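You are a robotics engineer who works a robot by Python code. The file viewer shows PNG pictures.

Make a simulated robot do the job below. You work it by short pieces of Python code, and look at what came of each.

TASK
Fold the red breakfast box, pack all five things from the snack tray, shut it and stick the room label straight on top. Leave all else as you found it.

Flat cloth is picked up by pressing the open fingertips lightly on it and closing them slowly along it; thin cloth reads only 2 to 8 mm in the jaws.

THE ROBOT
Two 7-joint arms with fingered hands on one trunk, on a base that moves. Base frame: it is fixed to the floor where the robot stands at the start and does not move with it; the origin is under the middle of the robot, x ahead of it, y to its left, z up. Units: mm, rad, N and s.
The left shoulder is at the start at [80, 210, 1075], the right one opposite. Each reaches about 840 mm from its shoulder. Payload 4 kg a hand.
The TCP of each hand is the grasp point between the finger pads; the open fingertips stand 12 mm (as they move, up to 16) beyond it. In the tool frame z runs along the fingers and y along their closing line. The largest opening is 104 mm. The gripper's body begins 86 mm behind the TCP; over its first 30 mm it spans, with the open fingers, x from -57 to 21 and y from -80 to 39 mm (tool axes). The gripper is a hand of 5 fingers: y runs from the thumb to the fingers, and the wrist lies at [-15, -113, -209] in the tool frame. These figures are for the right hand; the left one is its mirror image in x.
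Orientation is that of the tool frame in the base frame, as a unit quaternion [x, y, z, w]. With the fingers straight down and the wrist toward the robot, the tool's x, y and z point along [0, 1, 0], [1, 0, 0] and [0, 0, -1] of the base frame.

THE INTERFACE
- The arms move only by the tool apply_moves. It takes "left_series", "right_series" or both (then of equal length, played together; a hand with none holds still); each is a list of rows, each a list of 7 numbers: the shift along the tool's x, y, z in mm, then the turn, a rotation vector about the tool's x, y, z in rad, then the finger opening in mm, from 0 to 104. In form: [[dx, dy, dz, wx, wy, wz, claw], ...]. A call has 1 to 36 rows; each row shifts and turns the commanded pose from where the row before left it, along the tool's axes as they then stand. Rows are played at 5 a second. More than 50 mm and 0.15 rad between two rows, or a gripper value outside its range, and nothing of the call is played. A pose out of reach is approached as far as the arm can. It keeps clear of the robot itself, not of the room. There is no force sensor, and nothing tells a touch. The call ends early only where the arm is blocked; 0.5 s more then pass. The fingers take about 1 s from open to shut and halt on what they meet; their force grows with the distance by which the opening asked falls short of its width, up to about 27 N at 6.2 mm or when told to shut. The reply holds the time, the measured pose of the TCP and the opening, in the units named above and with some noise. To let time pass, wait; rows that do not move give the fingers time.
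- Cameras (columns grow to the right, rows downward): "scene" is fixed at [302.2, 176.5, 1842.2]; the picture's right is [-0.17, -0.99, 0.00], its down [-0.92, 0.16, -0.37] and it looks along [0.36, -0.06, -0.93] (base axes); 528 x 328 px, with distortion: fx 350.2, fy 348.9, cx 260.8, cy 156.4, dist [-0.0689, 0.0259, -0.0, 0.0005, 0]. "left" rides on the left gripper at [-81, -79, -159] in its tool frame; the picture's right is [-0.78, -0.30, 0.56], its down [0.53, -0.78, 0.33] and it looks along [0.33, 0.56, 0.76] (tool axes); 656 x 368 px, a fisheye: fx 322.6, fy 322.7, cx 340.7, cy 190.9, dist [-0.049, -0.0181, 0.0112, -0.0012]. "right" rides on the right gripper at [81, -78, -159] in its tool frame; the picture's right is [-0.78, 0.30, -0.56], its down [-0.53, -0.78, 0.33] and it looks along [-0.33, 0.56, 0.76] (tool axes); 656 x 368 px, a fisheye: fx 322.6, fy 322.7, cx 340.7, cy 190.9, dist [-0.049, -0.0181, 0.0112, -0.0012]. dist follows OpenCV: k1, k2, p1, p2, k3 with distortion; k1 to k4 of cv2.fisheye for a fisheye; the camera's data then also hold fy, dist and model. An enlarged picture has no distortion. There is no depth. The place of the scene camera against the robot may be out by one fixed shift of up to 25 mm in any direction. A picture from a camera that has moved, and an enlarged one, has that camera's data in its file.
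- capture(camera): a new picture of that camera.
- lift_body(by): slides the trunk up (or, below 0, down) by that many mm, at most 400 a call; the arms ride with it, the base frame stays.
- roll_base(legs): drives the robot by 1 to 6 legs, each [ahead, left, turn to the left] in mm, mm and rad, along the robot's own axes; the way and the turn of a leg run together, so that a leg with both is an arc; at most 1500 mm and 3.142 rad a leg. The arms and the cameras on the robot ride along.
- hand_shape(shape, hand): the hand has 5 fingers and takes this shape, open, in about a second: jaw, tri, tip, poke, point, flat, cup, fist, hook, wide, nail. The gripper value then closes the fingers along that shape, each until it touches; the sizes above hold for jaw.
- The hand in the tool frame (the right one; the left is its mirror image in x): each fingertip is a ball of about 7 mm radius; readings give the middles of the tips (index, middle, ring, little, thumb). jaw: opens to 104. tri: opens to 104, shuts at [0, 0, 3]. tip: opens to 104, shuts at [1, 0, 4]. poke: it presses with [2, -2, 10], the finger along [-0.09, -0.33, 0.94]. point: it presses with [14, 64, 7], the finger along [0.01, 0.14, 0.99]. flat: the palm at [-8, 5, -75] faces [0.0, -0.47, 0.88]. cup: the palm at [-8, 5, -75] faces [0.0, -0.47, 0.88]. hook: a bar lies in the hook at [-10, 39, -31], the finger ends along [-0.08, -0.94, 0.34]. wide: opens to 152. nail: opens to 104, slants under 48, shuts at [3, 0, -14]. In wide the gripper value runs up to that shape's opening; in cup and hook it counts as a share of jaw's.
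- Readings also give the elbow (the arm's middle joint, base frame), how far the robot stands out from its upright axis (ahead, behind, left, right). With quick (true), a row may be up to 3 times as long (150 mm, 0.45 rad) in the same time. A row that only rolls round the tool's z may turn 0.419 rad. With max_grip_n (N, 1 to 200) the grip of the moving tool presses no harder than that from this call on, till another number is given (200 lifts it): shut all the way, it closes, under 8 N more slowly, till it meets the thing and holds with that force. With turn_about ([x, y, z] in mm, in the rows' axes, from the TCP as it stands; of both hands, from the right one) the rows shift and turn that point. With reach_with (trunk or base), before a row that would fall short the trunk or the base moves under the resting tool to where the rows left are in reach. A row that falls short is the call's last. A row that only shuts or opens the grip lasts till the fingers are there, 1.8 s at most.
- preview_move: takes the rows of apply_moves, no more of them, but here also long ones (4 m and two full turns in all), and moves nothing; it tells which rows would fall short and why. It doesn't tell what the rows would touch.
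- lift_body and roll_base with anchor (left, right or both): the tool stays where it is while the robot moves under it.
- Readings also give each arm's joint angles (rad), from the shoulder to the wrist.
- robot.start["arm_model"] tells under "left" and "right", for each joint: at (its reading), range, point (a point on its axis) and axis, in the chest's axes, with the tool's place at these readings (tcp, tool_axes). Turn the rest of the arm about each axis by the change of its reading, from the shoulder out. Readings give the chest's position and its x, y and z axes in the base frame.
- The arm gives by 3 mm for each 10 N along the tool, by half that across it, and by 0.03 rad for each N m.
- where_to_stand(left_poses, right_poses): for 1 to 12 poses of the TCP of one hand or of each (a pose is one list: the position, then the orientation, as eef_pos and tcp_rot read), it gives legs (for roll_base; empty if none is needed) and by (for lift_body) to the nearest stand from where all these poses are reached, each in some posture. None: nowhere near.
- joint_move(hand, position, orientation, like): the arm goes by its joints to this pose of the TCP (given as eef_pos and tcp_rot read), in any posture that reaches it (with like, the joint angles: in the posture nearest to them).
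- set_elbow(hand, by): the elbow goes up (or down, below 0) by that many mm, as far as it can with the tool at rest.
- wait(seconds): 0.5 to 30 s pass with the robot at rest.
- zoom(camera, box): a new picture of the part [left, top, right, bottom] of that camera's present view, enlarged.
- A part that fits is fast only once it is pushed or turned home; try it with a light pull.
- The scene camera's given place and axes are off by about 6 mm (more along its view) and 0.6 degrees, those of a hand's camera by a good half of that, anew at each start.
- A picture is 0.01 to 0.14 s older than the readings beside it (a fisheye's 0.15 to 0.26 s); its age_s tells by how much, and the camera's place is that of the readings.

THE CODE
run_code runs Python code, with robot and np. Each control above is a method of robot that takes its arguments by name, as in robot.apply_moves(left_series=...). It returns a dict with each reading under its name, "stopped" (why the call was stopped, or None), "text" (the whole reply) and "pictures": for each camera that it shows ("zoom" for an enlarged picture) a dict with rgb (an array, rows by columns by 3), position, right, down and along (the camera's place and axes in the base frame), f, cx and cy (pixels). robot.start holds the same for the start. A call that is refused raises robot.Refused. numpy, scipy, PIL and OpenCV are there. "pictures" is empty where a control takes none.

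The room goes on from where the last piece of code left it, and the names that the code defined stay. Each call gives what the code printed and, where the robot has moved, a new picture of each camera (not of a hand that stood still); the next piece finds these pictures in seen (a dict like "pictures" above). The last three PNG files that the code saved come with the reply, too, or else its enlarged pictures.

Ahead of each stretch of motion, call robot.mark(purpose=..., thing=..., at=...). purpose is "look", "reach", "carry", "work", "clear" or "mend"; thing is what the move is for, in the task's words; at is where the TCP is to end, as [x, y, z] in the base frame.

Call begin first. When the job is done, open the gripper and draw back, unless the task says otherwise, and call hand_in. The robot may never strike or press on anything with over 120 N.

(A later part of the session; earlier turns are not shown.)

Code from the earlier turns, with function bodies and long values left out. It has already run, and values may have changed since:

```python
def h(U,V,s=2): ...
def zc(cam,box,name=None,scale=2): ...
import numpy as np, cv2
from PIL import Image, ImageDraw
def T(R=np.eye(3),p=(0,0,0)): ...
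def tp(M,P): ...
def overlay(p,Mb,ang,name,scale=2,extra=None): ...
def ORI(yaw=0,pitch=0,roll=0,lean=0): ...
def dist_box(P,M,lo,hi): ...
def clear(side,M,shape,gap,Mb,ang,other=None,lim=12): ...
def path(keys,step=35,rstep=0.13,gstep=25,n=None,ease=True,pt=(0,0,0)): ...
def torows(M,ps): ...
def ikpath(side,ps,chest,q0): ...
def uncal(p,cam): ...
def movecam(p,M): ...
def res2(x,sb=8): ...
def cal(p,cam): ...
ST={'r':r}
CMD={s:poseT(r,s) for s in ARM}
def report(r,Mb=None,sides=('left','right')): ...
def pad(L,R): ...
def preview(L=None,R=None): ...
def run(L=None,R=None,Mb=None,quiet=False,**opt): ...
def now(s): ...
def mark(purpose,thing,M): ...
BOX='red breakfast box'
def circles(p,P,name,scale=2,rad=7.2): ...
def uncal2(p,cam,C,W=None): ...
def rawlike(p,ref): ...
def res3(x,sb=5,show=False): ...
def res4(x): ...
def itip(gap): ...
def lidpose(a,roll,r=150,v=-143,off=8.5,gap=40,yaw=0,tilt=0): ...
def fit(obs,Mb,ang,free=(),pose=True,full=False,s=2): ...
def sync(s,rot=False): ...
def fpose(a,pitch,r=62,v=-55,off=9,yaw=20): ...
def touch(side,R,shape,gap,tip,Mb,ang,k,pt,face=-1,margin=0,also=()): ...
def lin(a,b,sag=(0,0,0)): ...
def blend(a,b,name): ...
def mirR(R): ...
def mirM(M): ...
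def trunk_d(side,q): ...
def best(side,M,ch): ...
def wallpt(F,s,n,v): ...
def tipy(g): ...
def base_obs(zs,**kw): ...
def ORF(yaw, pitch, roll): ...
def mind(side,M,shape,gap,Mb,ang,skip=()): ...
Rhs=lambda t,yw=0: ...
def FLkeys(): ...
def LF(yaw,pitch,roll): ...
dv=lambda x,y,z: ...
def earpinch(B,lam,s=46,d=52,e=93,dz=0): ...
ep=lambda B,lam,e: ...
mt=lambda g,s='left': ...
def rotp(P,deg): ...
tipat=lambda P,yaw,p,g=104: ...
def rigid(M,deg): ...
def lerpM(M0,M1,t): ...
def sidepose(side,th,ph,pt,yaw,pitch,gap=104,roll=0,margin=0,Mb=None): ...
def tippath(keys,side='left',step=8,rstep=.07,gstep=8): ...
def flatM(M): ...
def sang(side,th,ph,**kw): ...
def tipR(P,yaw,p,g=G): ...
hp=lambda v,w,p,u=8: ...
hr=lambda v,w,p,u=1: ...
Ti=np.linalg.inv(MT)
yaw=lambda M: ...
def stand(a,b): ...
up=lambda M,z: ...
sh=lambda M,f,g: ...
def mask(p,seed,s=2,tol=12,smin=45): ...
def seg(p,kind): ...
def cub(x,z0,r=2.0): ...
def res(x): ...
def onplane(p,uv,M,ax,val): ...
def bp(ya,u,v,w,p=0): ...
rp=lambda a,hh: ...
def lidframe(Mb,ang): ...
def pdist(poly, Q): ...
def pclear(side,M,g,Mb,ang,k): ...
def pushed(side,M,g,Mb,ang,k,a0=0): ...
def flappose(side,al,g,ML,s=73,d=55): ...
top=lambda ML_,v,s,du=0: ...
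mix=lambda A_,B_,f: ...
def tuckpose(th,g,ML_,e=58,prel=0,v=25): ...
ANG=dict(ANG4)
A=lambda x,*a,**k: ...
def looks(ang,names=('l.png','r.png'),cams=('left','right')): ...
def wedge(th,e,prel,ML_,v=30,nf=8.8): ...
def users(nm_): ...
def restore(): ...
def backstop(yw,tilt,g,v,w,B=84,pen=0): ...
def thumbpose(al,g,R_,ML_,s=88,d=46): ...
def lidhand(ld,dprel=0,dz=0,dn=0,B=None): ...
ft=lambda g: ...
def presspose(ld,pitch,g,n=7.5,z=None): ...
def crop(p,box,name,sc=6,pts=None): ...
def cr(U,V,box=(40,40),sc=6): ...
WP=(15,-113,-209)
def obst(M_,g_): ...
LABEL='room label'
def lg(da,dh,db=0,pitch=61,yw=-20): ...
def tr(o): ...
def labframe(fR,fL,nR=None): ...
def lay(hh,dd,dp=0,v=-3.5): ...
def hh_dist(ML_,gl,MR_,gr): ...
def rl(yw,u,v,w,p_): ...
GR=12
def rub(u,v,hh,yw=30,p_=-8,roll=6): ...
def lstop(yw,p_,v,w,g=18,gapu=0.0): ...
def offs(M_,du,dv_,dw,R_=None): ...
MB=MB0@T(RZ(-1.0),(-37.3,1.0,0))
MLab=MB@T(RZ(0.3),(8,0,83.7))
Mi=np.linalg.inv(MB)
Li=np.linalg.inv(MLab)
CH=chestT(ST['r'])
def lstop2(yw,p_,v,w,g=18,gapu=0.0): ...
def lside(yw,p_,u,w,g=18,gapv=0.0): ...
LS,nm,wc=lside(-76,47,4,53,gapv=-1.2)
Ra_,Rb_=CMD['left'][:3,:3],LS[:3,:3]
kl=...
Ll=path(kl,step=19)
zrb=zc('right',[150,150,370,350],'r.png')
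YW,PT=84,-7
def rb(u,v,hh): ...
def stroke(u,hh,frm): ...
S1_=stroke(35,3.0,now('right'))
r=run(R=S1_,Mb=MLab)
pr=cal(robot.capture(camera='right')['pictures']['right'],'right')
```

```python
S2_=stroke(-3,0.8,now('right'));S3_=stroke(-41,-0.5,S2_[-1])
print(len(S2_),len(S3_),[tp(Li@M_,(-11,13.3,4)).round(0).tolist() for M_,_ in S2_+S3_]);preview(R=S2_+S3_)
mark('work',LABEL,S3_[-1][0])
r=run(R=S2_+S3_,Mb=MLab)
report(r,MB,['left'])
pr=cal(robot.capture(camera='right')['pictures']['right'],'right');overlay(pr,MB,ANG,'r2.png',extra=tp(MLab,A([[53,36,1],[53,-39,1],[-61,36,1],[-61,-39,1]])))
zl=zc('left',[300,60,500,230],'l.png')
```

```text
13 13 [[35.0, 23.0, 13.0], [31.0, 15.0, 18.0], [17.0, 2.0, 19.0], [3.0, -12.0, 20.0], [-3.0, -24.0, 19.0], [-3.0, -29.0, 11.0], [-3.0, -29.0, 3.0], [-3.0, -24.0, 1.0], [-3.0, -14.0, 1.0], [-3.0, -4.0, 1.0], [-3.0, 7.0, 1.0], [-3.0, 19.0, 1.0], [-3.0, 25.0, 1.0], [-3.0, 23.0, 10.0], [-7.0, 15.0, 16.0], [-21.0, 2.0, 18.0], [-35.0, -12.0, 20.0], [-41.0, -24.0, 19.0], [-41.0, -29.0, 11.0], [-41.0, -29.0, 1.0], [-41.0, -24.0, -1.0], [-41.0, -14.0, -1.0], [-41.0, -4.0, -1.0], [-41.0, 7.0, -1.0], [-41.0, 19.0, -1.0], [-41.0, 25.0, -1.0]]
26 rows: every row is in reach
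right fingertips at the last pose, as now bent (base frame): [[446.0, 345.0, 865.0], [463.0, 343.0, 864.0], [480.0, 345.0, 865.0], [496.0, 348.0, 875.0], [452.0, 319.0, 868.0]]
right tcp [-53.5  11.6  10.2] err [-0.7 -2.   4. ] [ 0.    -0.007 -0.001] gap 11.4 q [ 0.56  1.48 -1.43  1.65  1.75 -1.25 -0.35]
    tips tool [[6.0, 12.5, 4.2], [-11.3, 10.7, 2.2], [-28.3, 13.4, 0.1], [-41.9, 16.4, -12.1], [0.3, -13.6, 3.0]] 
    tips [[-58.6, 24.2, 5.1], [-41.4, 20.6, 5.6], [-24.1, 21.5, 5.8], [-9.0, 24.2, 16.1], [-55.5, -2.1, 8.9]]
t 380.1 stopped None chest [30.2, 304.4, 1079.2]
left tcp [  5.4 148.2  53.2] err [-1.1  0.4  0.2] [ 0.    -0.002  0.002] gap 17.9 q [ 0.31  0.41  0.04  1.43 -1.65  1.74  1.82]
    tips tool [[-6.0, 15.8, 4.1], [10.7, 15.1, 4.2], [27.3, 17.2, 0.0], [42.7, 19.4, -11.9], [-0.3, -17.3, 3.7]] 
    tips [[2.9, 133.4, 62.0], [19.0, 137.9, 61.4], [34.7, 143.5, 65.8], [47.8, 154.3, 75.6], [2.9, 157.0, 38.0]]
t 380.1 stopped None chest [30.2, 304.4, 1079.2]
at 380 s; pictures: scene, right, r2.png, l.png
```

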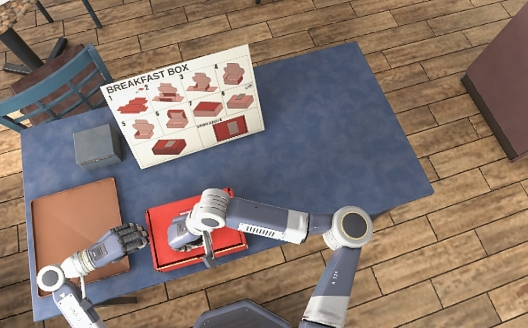

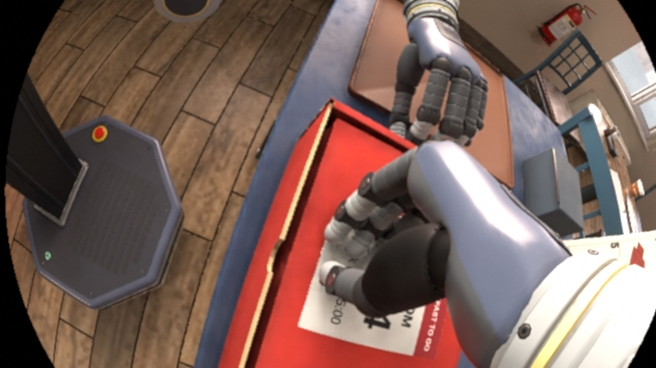

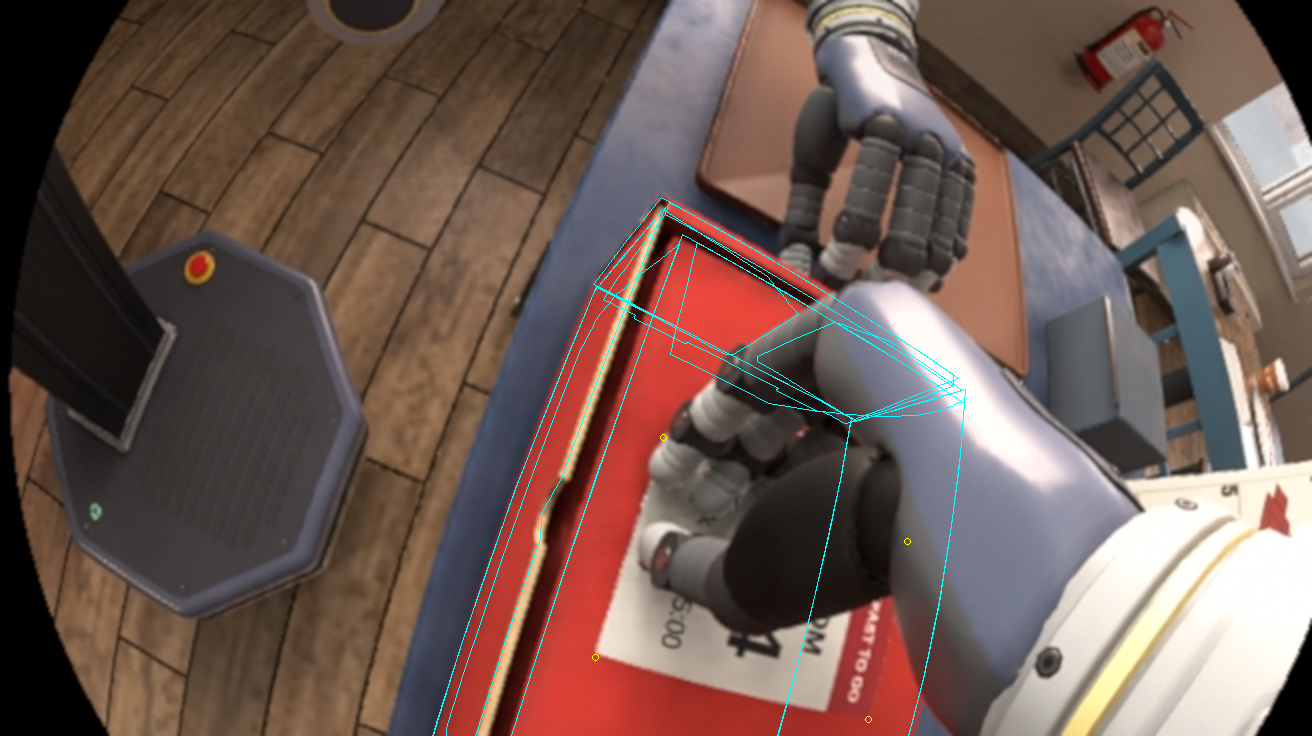

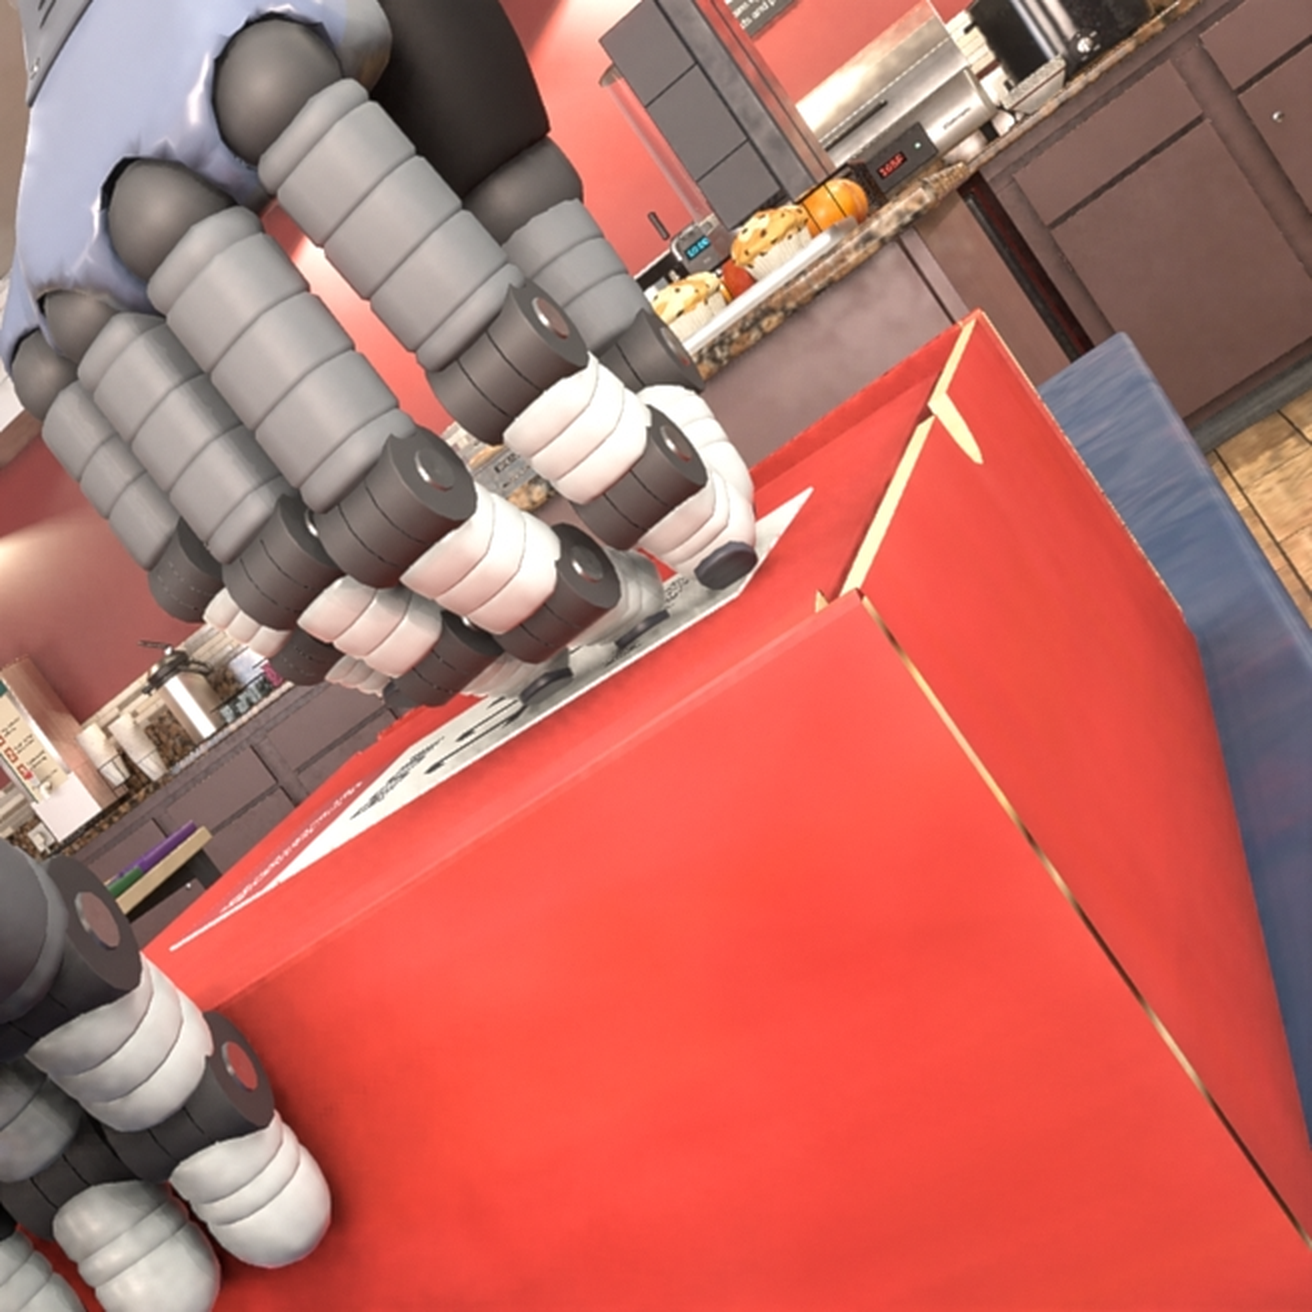

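```python
RF=bp(65,30,-150,185,10)
Rr=path([now('right'),(offs(CMD['right'],0,-2,22),GR),(bp(74,-15,-55,150,0),45),(RF,80)],step=26,rstep=0.13)
preview(R=Rr)
mark('clear',LABEL,RF)
r=run(R=Rr,Mb=MB)
zl=zc('left',[315,80,475,215],'l.png')
zrb=zc('right',[110,40,370,300],'r.png')
zsb=zc('scene',[138,185,258,280],'s.png')
```

```text
10 rows: every row is in reach
right fingertips at the last pose, as now bent (base frame): [[541.0, 191.0, 963.0], [556.0, 183.0, 964.0], [573.0, 179.0, 967.0], [586.0, 174.0, 979.0], [537.0, 163.0, 959.0]]
right tcp [  30.4 -150.5  183. ] err [ 0.4 -0.5 -2. ] [-0.001  0.004  0.005] gap 81.6 q [ 1.06  1.44 -1.16  1.62  1.9  -1.28 -0.57]
    tips tool [[6.4, 47.5, 3.9], [-11.3, 46.9, 4.2], [-27.6, 48.7, 0.5], [-41.7, 46.8, -14.2], [-0.5, -47.6, 3.1]] 
    tips [[44.5, -104.7, 187.3], [60.4, -112.6, 186.9], [75.7, -118.4, 190.7], [86.7, -128.3, 204.9], [11.5, -192.8, 171.8]]
t 382.6 stopped None chest [31.0, 304.7, 1075.2]
at 383 s; pictures: scene, right, l.png, r.png, s.png
```

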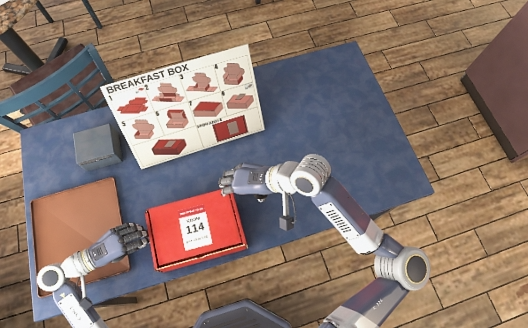

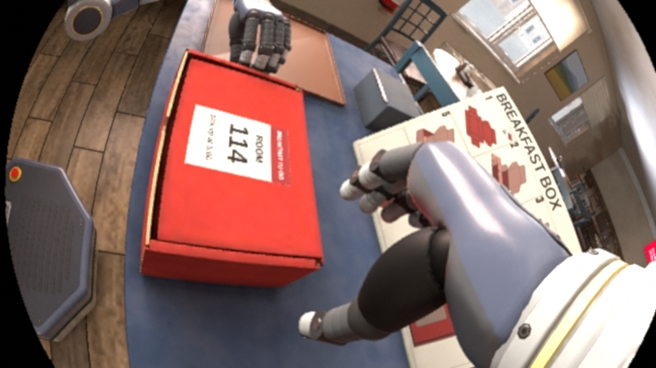

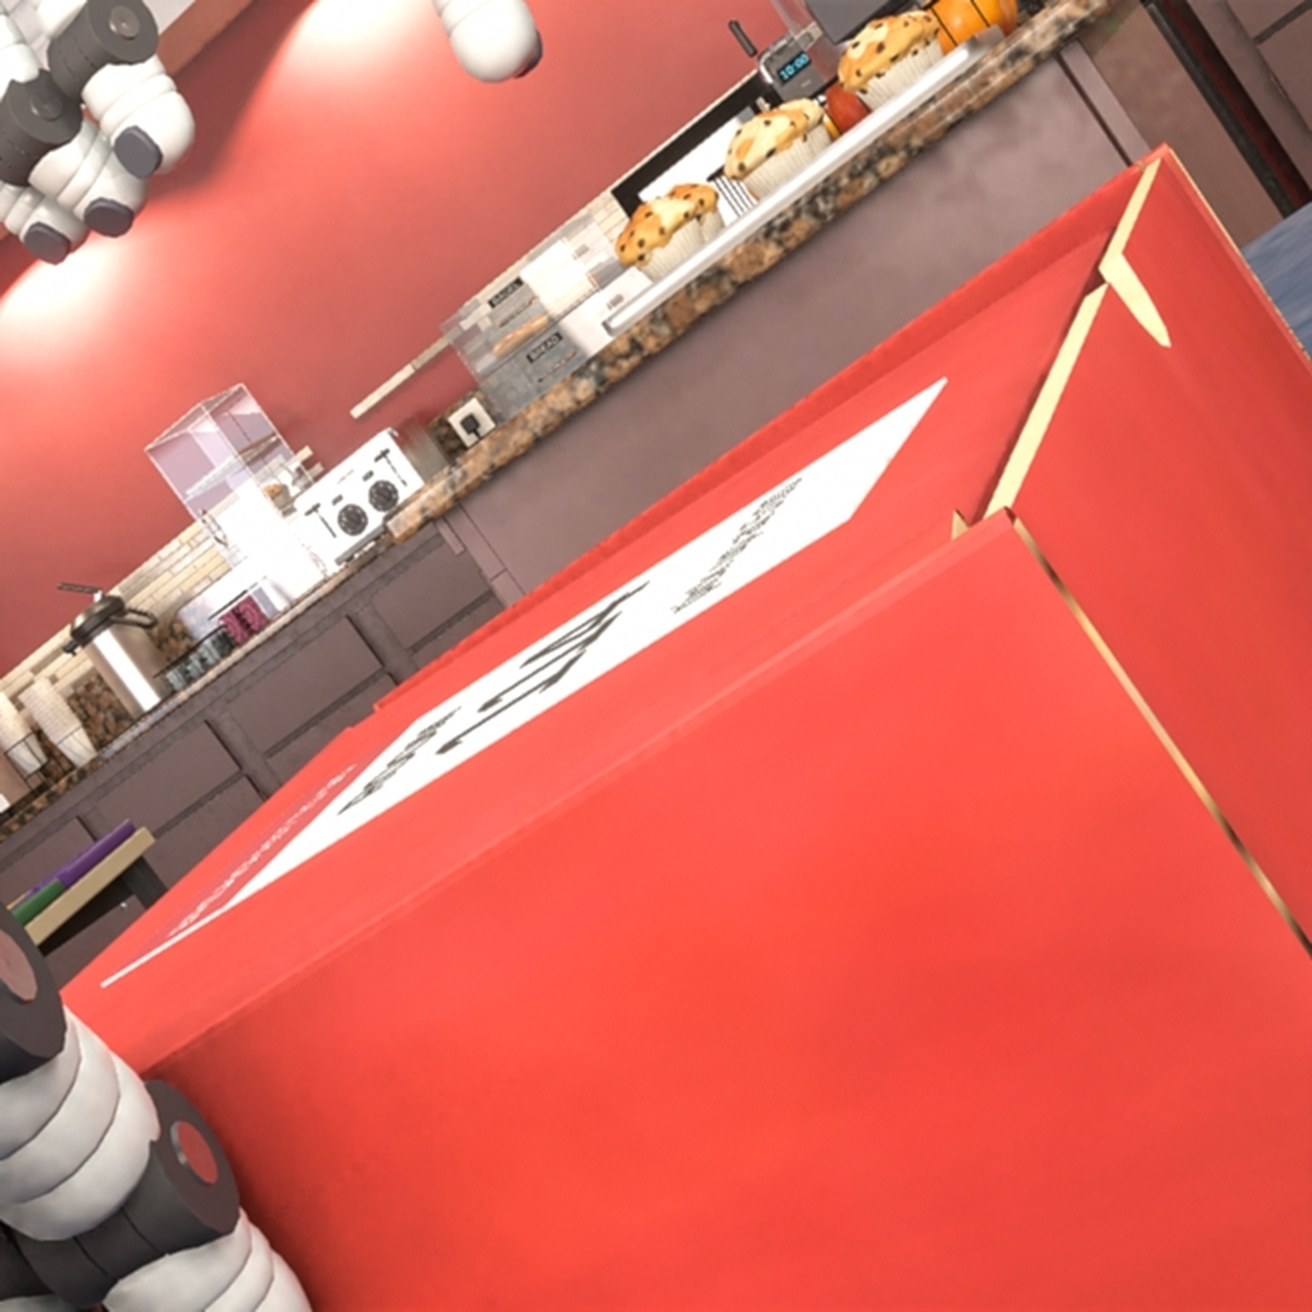

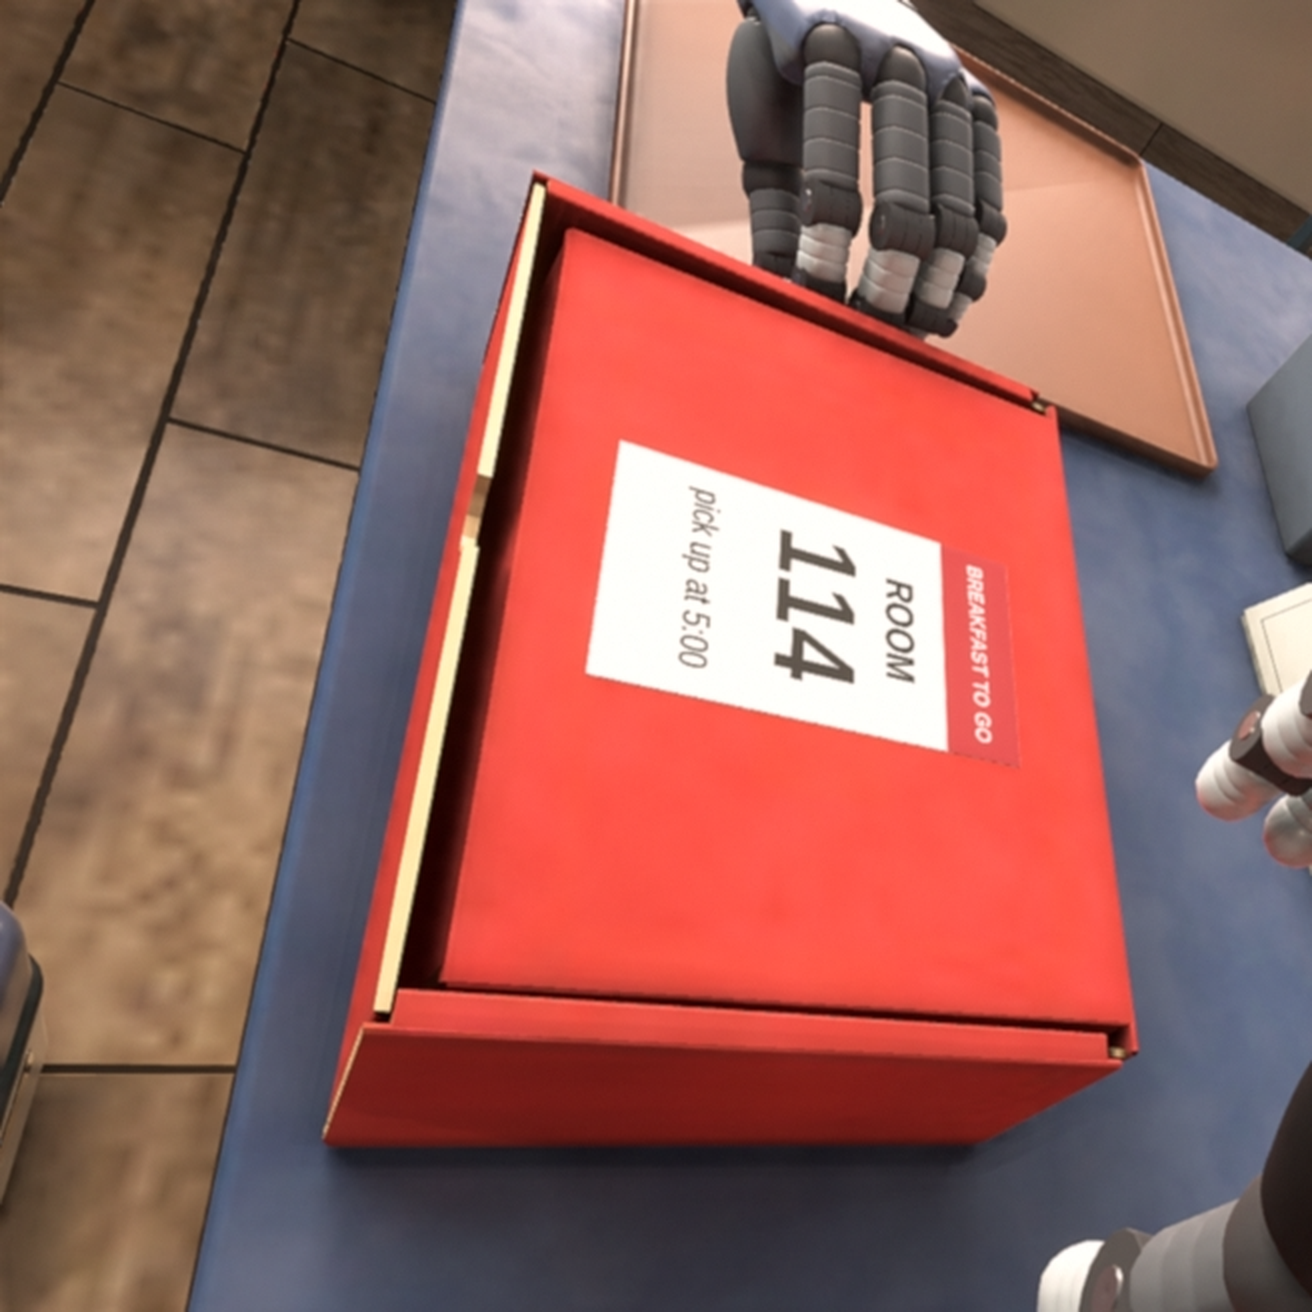

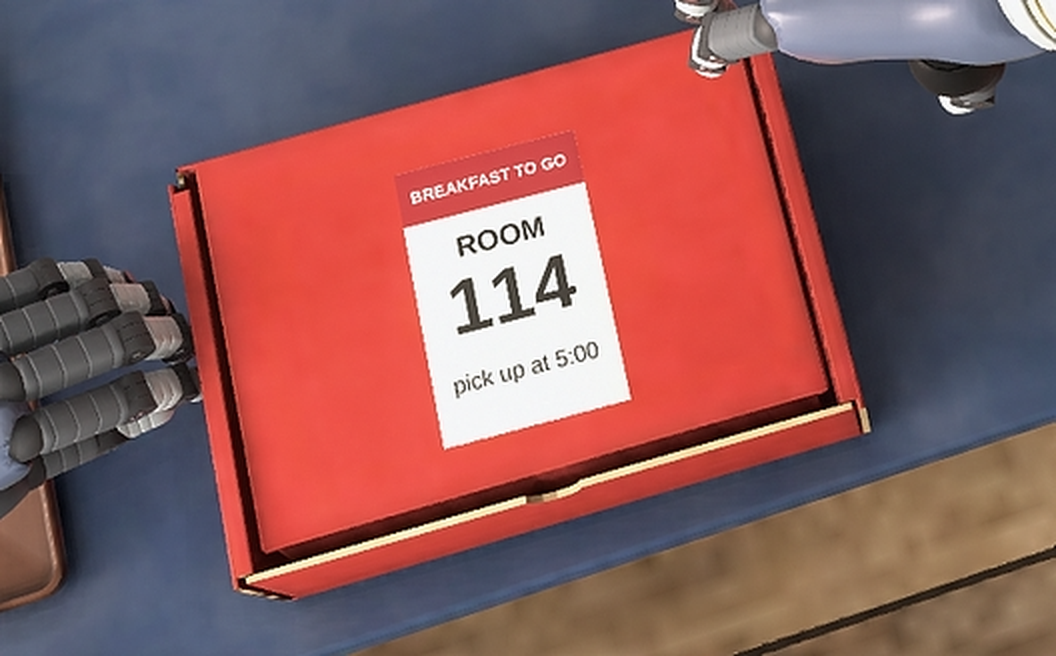

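```python
for nm,p_,lab,lidp in (('scene',zsb,((395,175),(575,129),(631,399),(444,449)),((264,553),(829,391),(197,164),(690,30))),('right',zrb,((1006,566),(1020,768),(586,673),(620,439)),((566,229),(441,982),(1056,414),(1134,1025)))):
    L_=A([onplane(p_,uv,MLab,2,z_) for uv,z_ in zip(lab,(0,0,-3,-3))]);Q_=A([onplane(p_,uv,MLab,2,z_) for uv,z_ in zip(lidp,(-4,-4,0,0))])
    ang=lambda d_:round(float(np.degrees(np.arctan2(-d_[0],d_[1]))),2)
    print(nm,'label',L_[:,:2].round(1).tolist(),'lid',Q_[:,:2].round(1).tolist())
    print('   label edges',ang(L_[0]-L_[1]),ang(L_[3]-L_[2]),'lid edges',ang(Q_[0]-Q_[1]),ang(Q_[2]-Q_[3]),'centre',L_.mean(0).round(1))
x,e=tr([(zl,*h(947,379)),(zrb,*h(586,673)),(zsb,*h(631,399))]);print('nR',tp(Li,x).round(1),e)
x,e=tr([(zl,*h(850,519)),(zrb,*h(620,439)),(zsb,*h(444,449))]);print('nL',tp(Li,x).round(1),e)
x,e=tr([(zl,*h(102,984)),(zrb,*h(1006,566)),(zsb,*h(395,175))]);print('fL',tp(Li,x).round(1),e)
LF_=MB@T(ORI(-66,45),(-5,215,150))
Ll=path([now('left'),(offs(CMD['left'],-2,22,12),26),(LF_,80)],step=24)
print([clear('left',M_,'jaw',g_,MB,ANG,lim=15)[:1] for M_,g_ in Ll],[obst(M_,g_)['table'] for M_,g_ in Ll]);preview(L=Ll)
```

```text
scene label [[51.5, 36.3], [50.6, -39.7], [-63.1, -37.5], [-62.1, 38.6]] lid [[-82.0, 114.4], [-81.4, -115.0], [78.1, 114.5], [79.5, -95.9]]
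   label edges -0.7 -0.75 lid edges 0.17 0.39 centre [-5.8 -0.6 -1.5]
right label [[53.4, 31.7], [52.3, -43.4], [-60.6, -41.4], [-59.7, 34.2]] lid [[-80.0, 107.7], [-78.3, -118.4], [80.2, 113.5], [81.4, -118.0]]
   label edges -0.83 -0.63 lid edges 0.44 0.29 centre [-3.6 -4.7 -1.5]
nR [-61.3 -38.   -6.5] [[0.2, 0.4], [-1.5, -1.3], [0.5, -1.5]]
nL [-60.3  38.6  -6.5] [[0.3, 0.4], [-1.3, -1.3], [0.4, -1.5]]
fL [54.  35.9 -3.1] [[0.5, 0.2], [-1.3, -1.4], [0.6, -1.9]]
[[('eBL', 'itip', 11.7)], [], [], [], [], [], []] [('ttip', 35), ('ttip', 43), ('ttip', 53), ('ttip', 65), ('ttip', 80), ('ttip', 98), ('ttip', 108)]
7 rows: every row is in reach
left fingertips at the last pose, as now bent (base frame): [[475.0, 523.0, 938.0], [490.0, 531.0, 938.0], [502.0, 541.0, 942.0], [512.0, 554.0, 952.0], [468.0, 547.0, 916.0]]
at 383 s; pictures: scene
```

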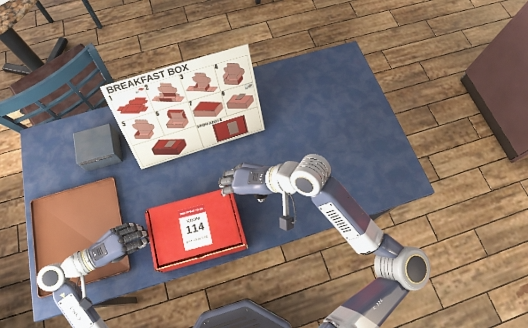

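```python
mark('clear',BOX,LF_)
r=run(L=Ll,Mb=MB,max_grip_n=200)
ST['r']=robot.wait(seconds=6)
pe=robot.capture(camera='scene')['pictures']['scene'];p0=robot.start['pictures']['scene']
im=Image.new('RGB',(1056,1312));im.paste(Image.fromarray(np.asarray(p0['rgb']).astype(np.uint8)).resize((1056,656),Image.LANCZOS),(0,0));im.paste(Image.fromarray(np.asarray(pe['rgb']).astype(np.uint8)).resize((1056,656),Image.LANCZOS),(0,656));im.save('cmp.png')
zrb2=zc('right',[110,40,370,300],'r.png')
zsb2=zc('scene',[138,185,258,280],'s.png')
```

```text
left tcp [ -7.7 215.1 150.2] err [-2.7  0.1  0.2] [ 0.003 -0.001  0.002] gap 82.1 q [ 0.46  0.53  0.1   1.68 -1.64  1.81  2.18]
    tips tool [[-5.8, 46.7, 4.2], [11.7, 46.9, 4.0], [27.0, 46.4, 0.3], [42.1, 45.3, -14.4], [0.9, -47.8, 3.4]] 
    tips [[1.7, 179.8, 180.1], [17.7, 186.9, 180.5], [30.4, 195.9, 182.8], [39.7, 212.2, 192.5], [-19.6, 244.3, 114.1]]
t 384.5 stopped None chest [30.8, 304.8, 1075.2]
at 390 s; pictures: scene, left, cmp.png, r.png, s.png
```

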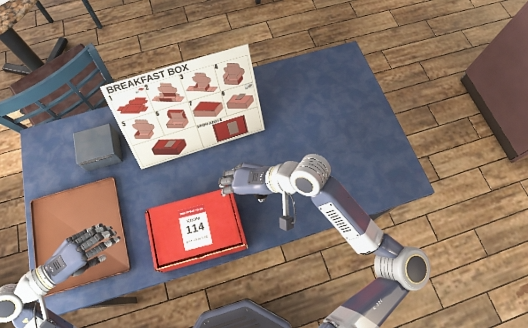

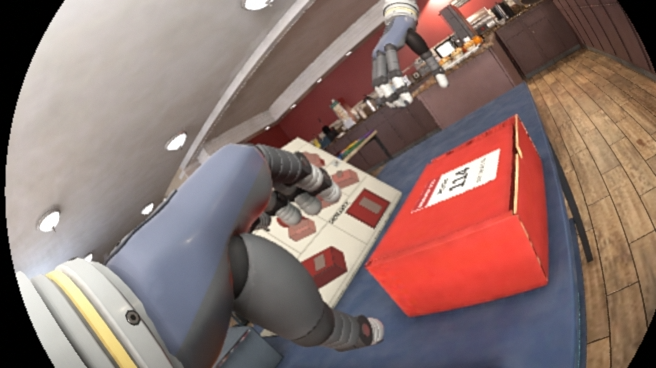

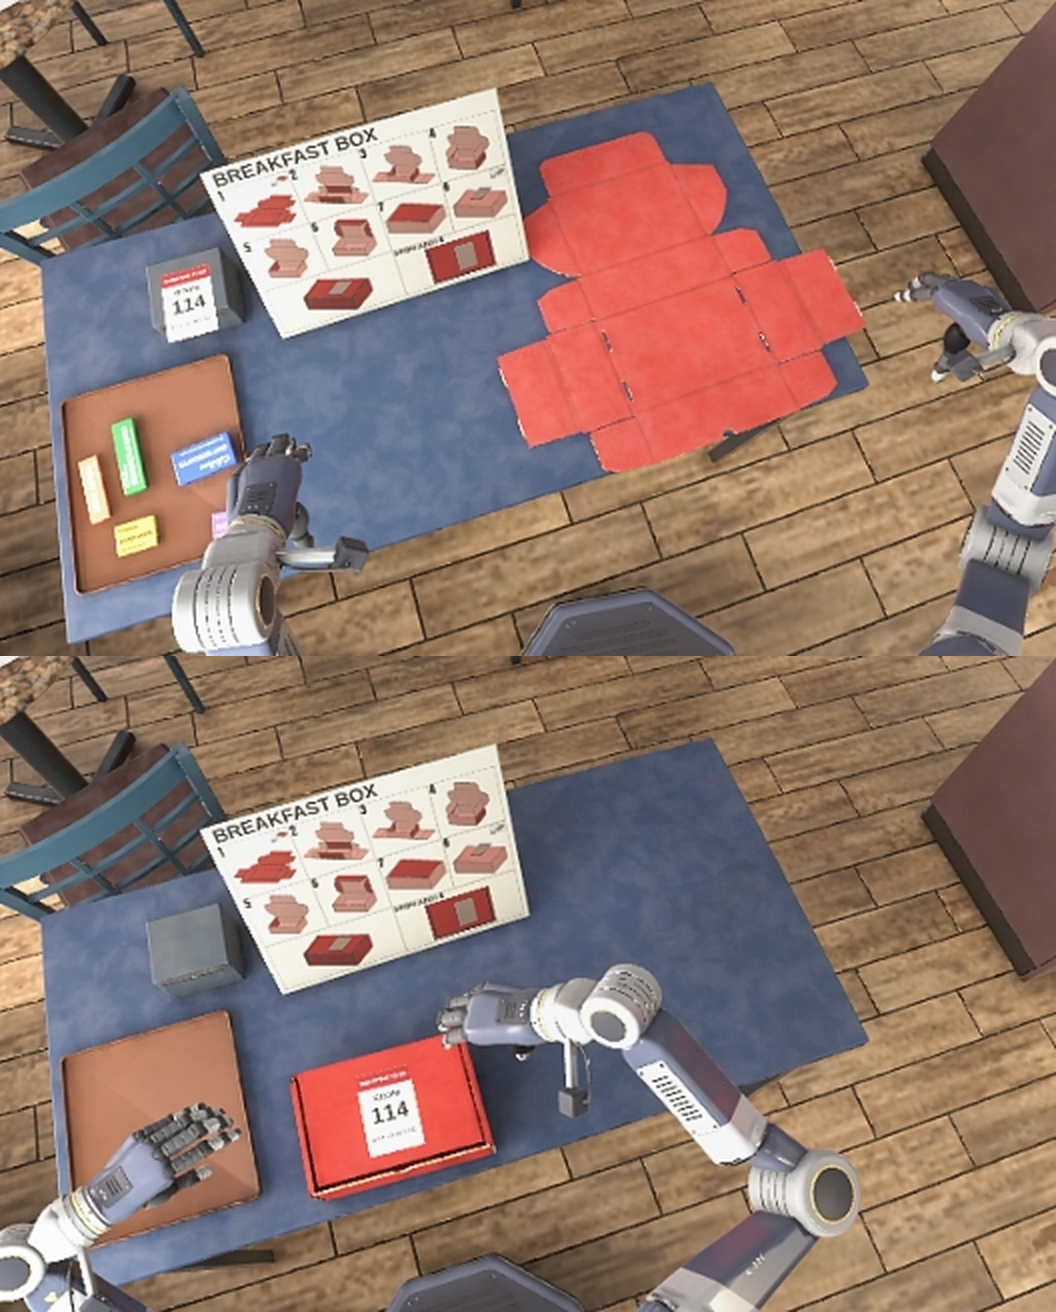

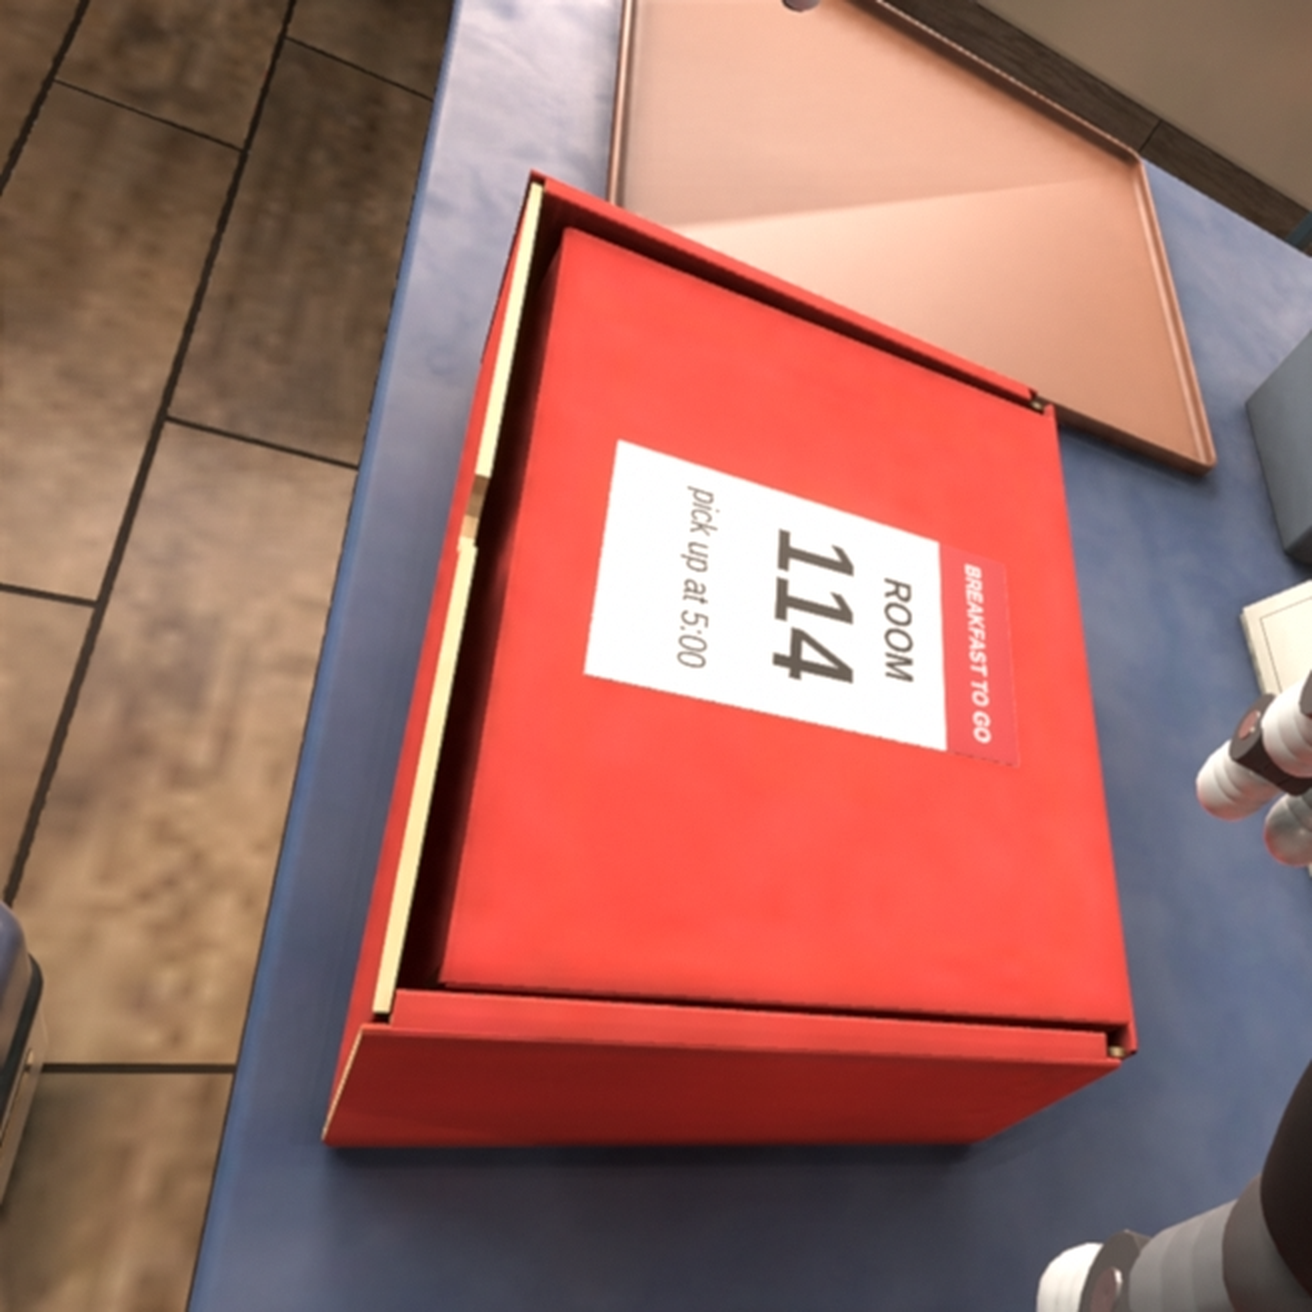

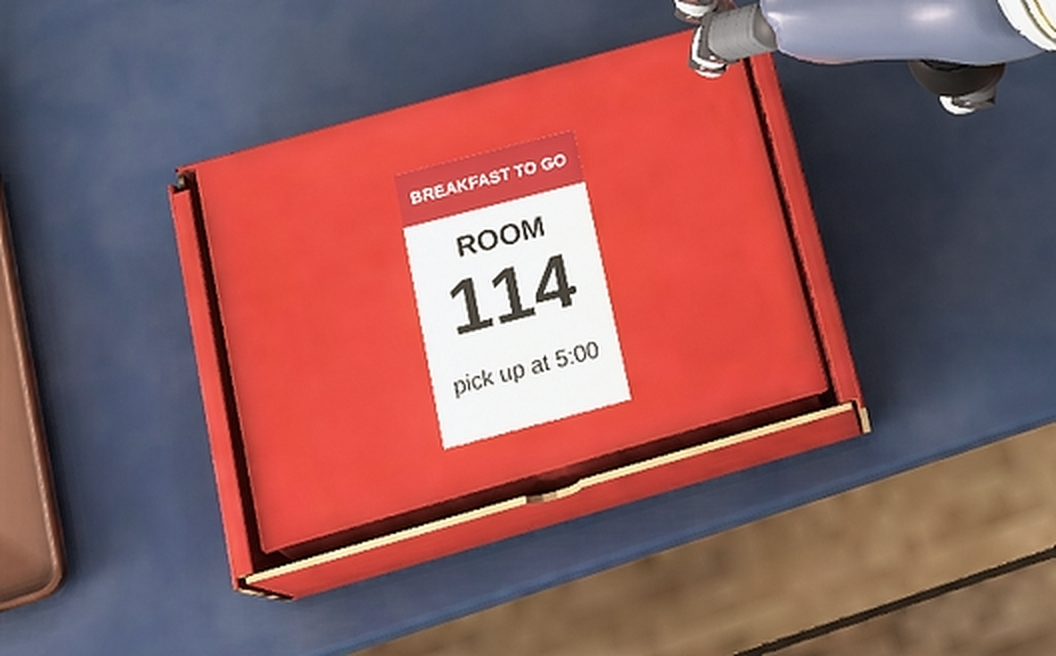

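Request:
hand_in()

```text
Handed in.
```

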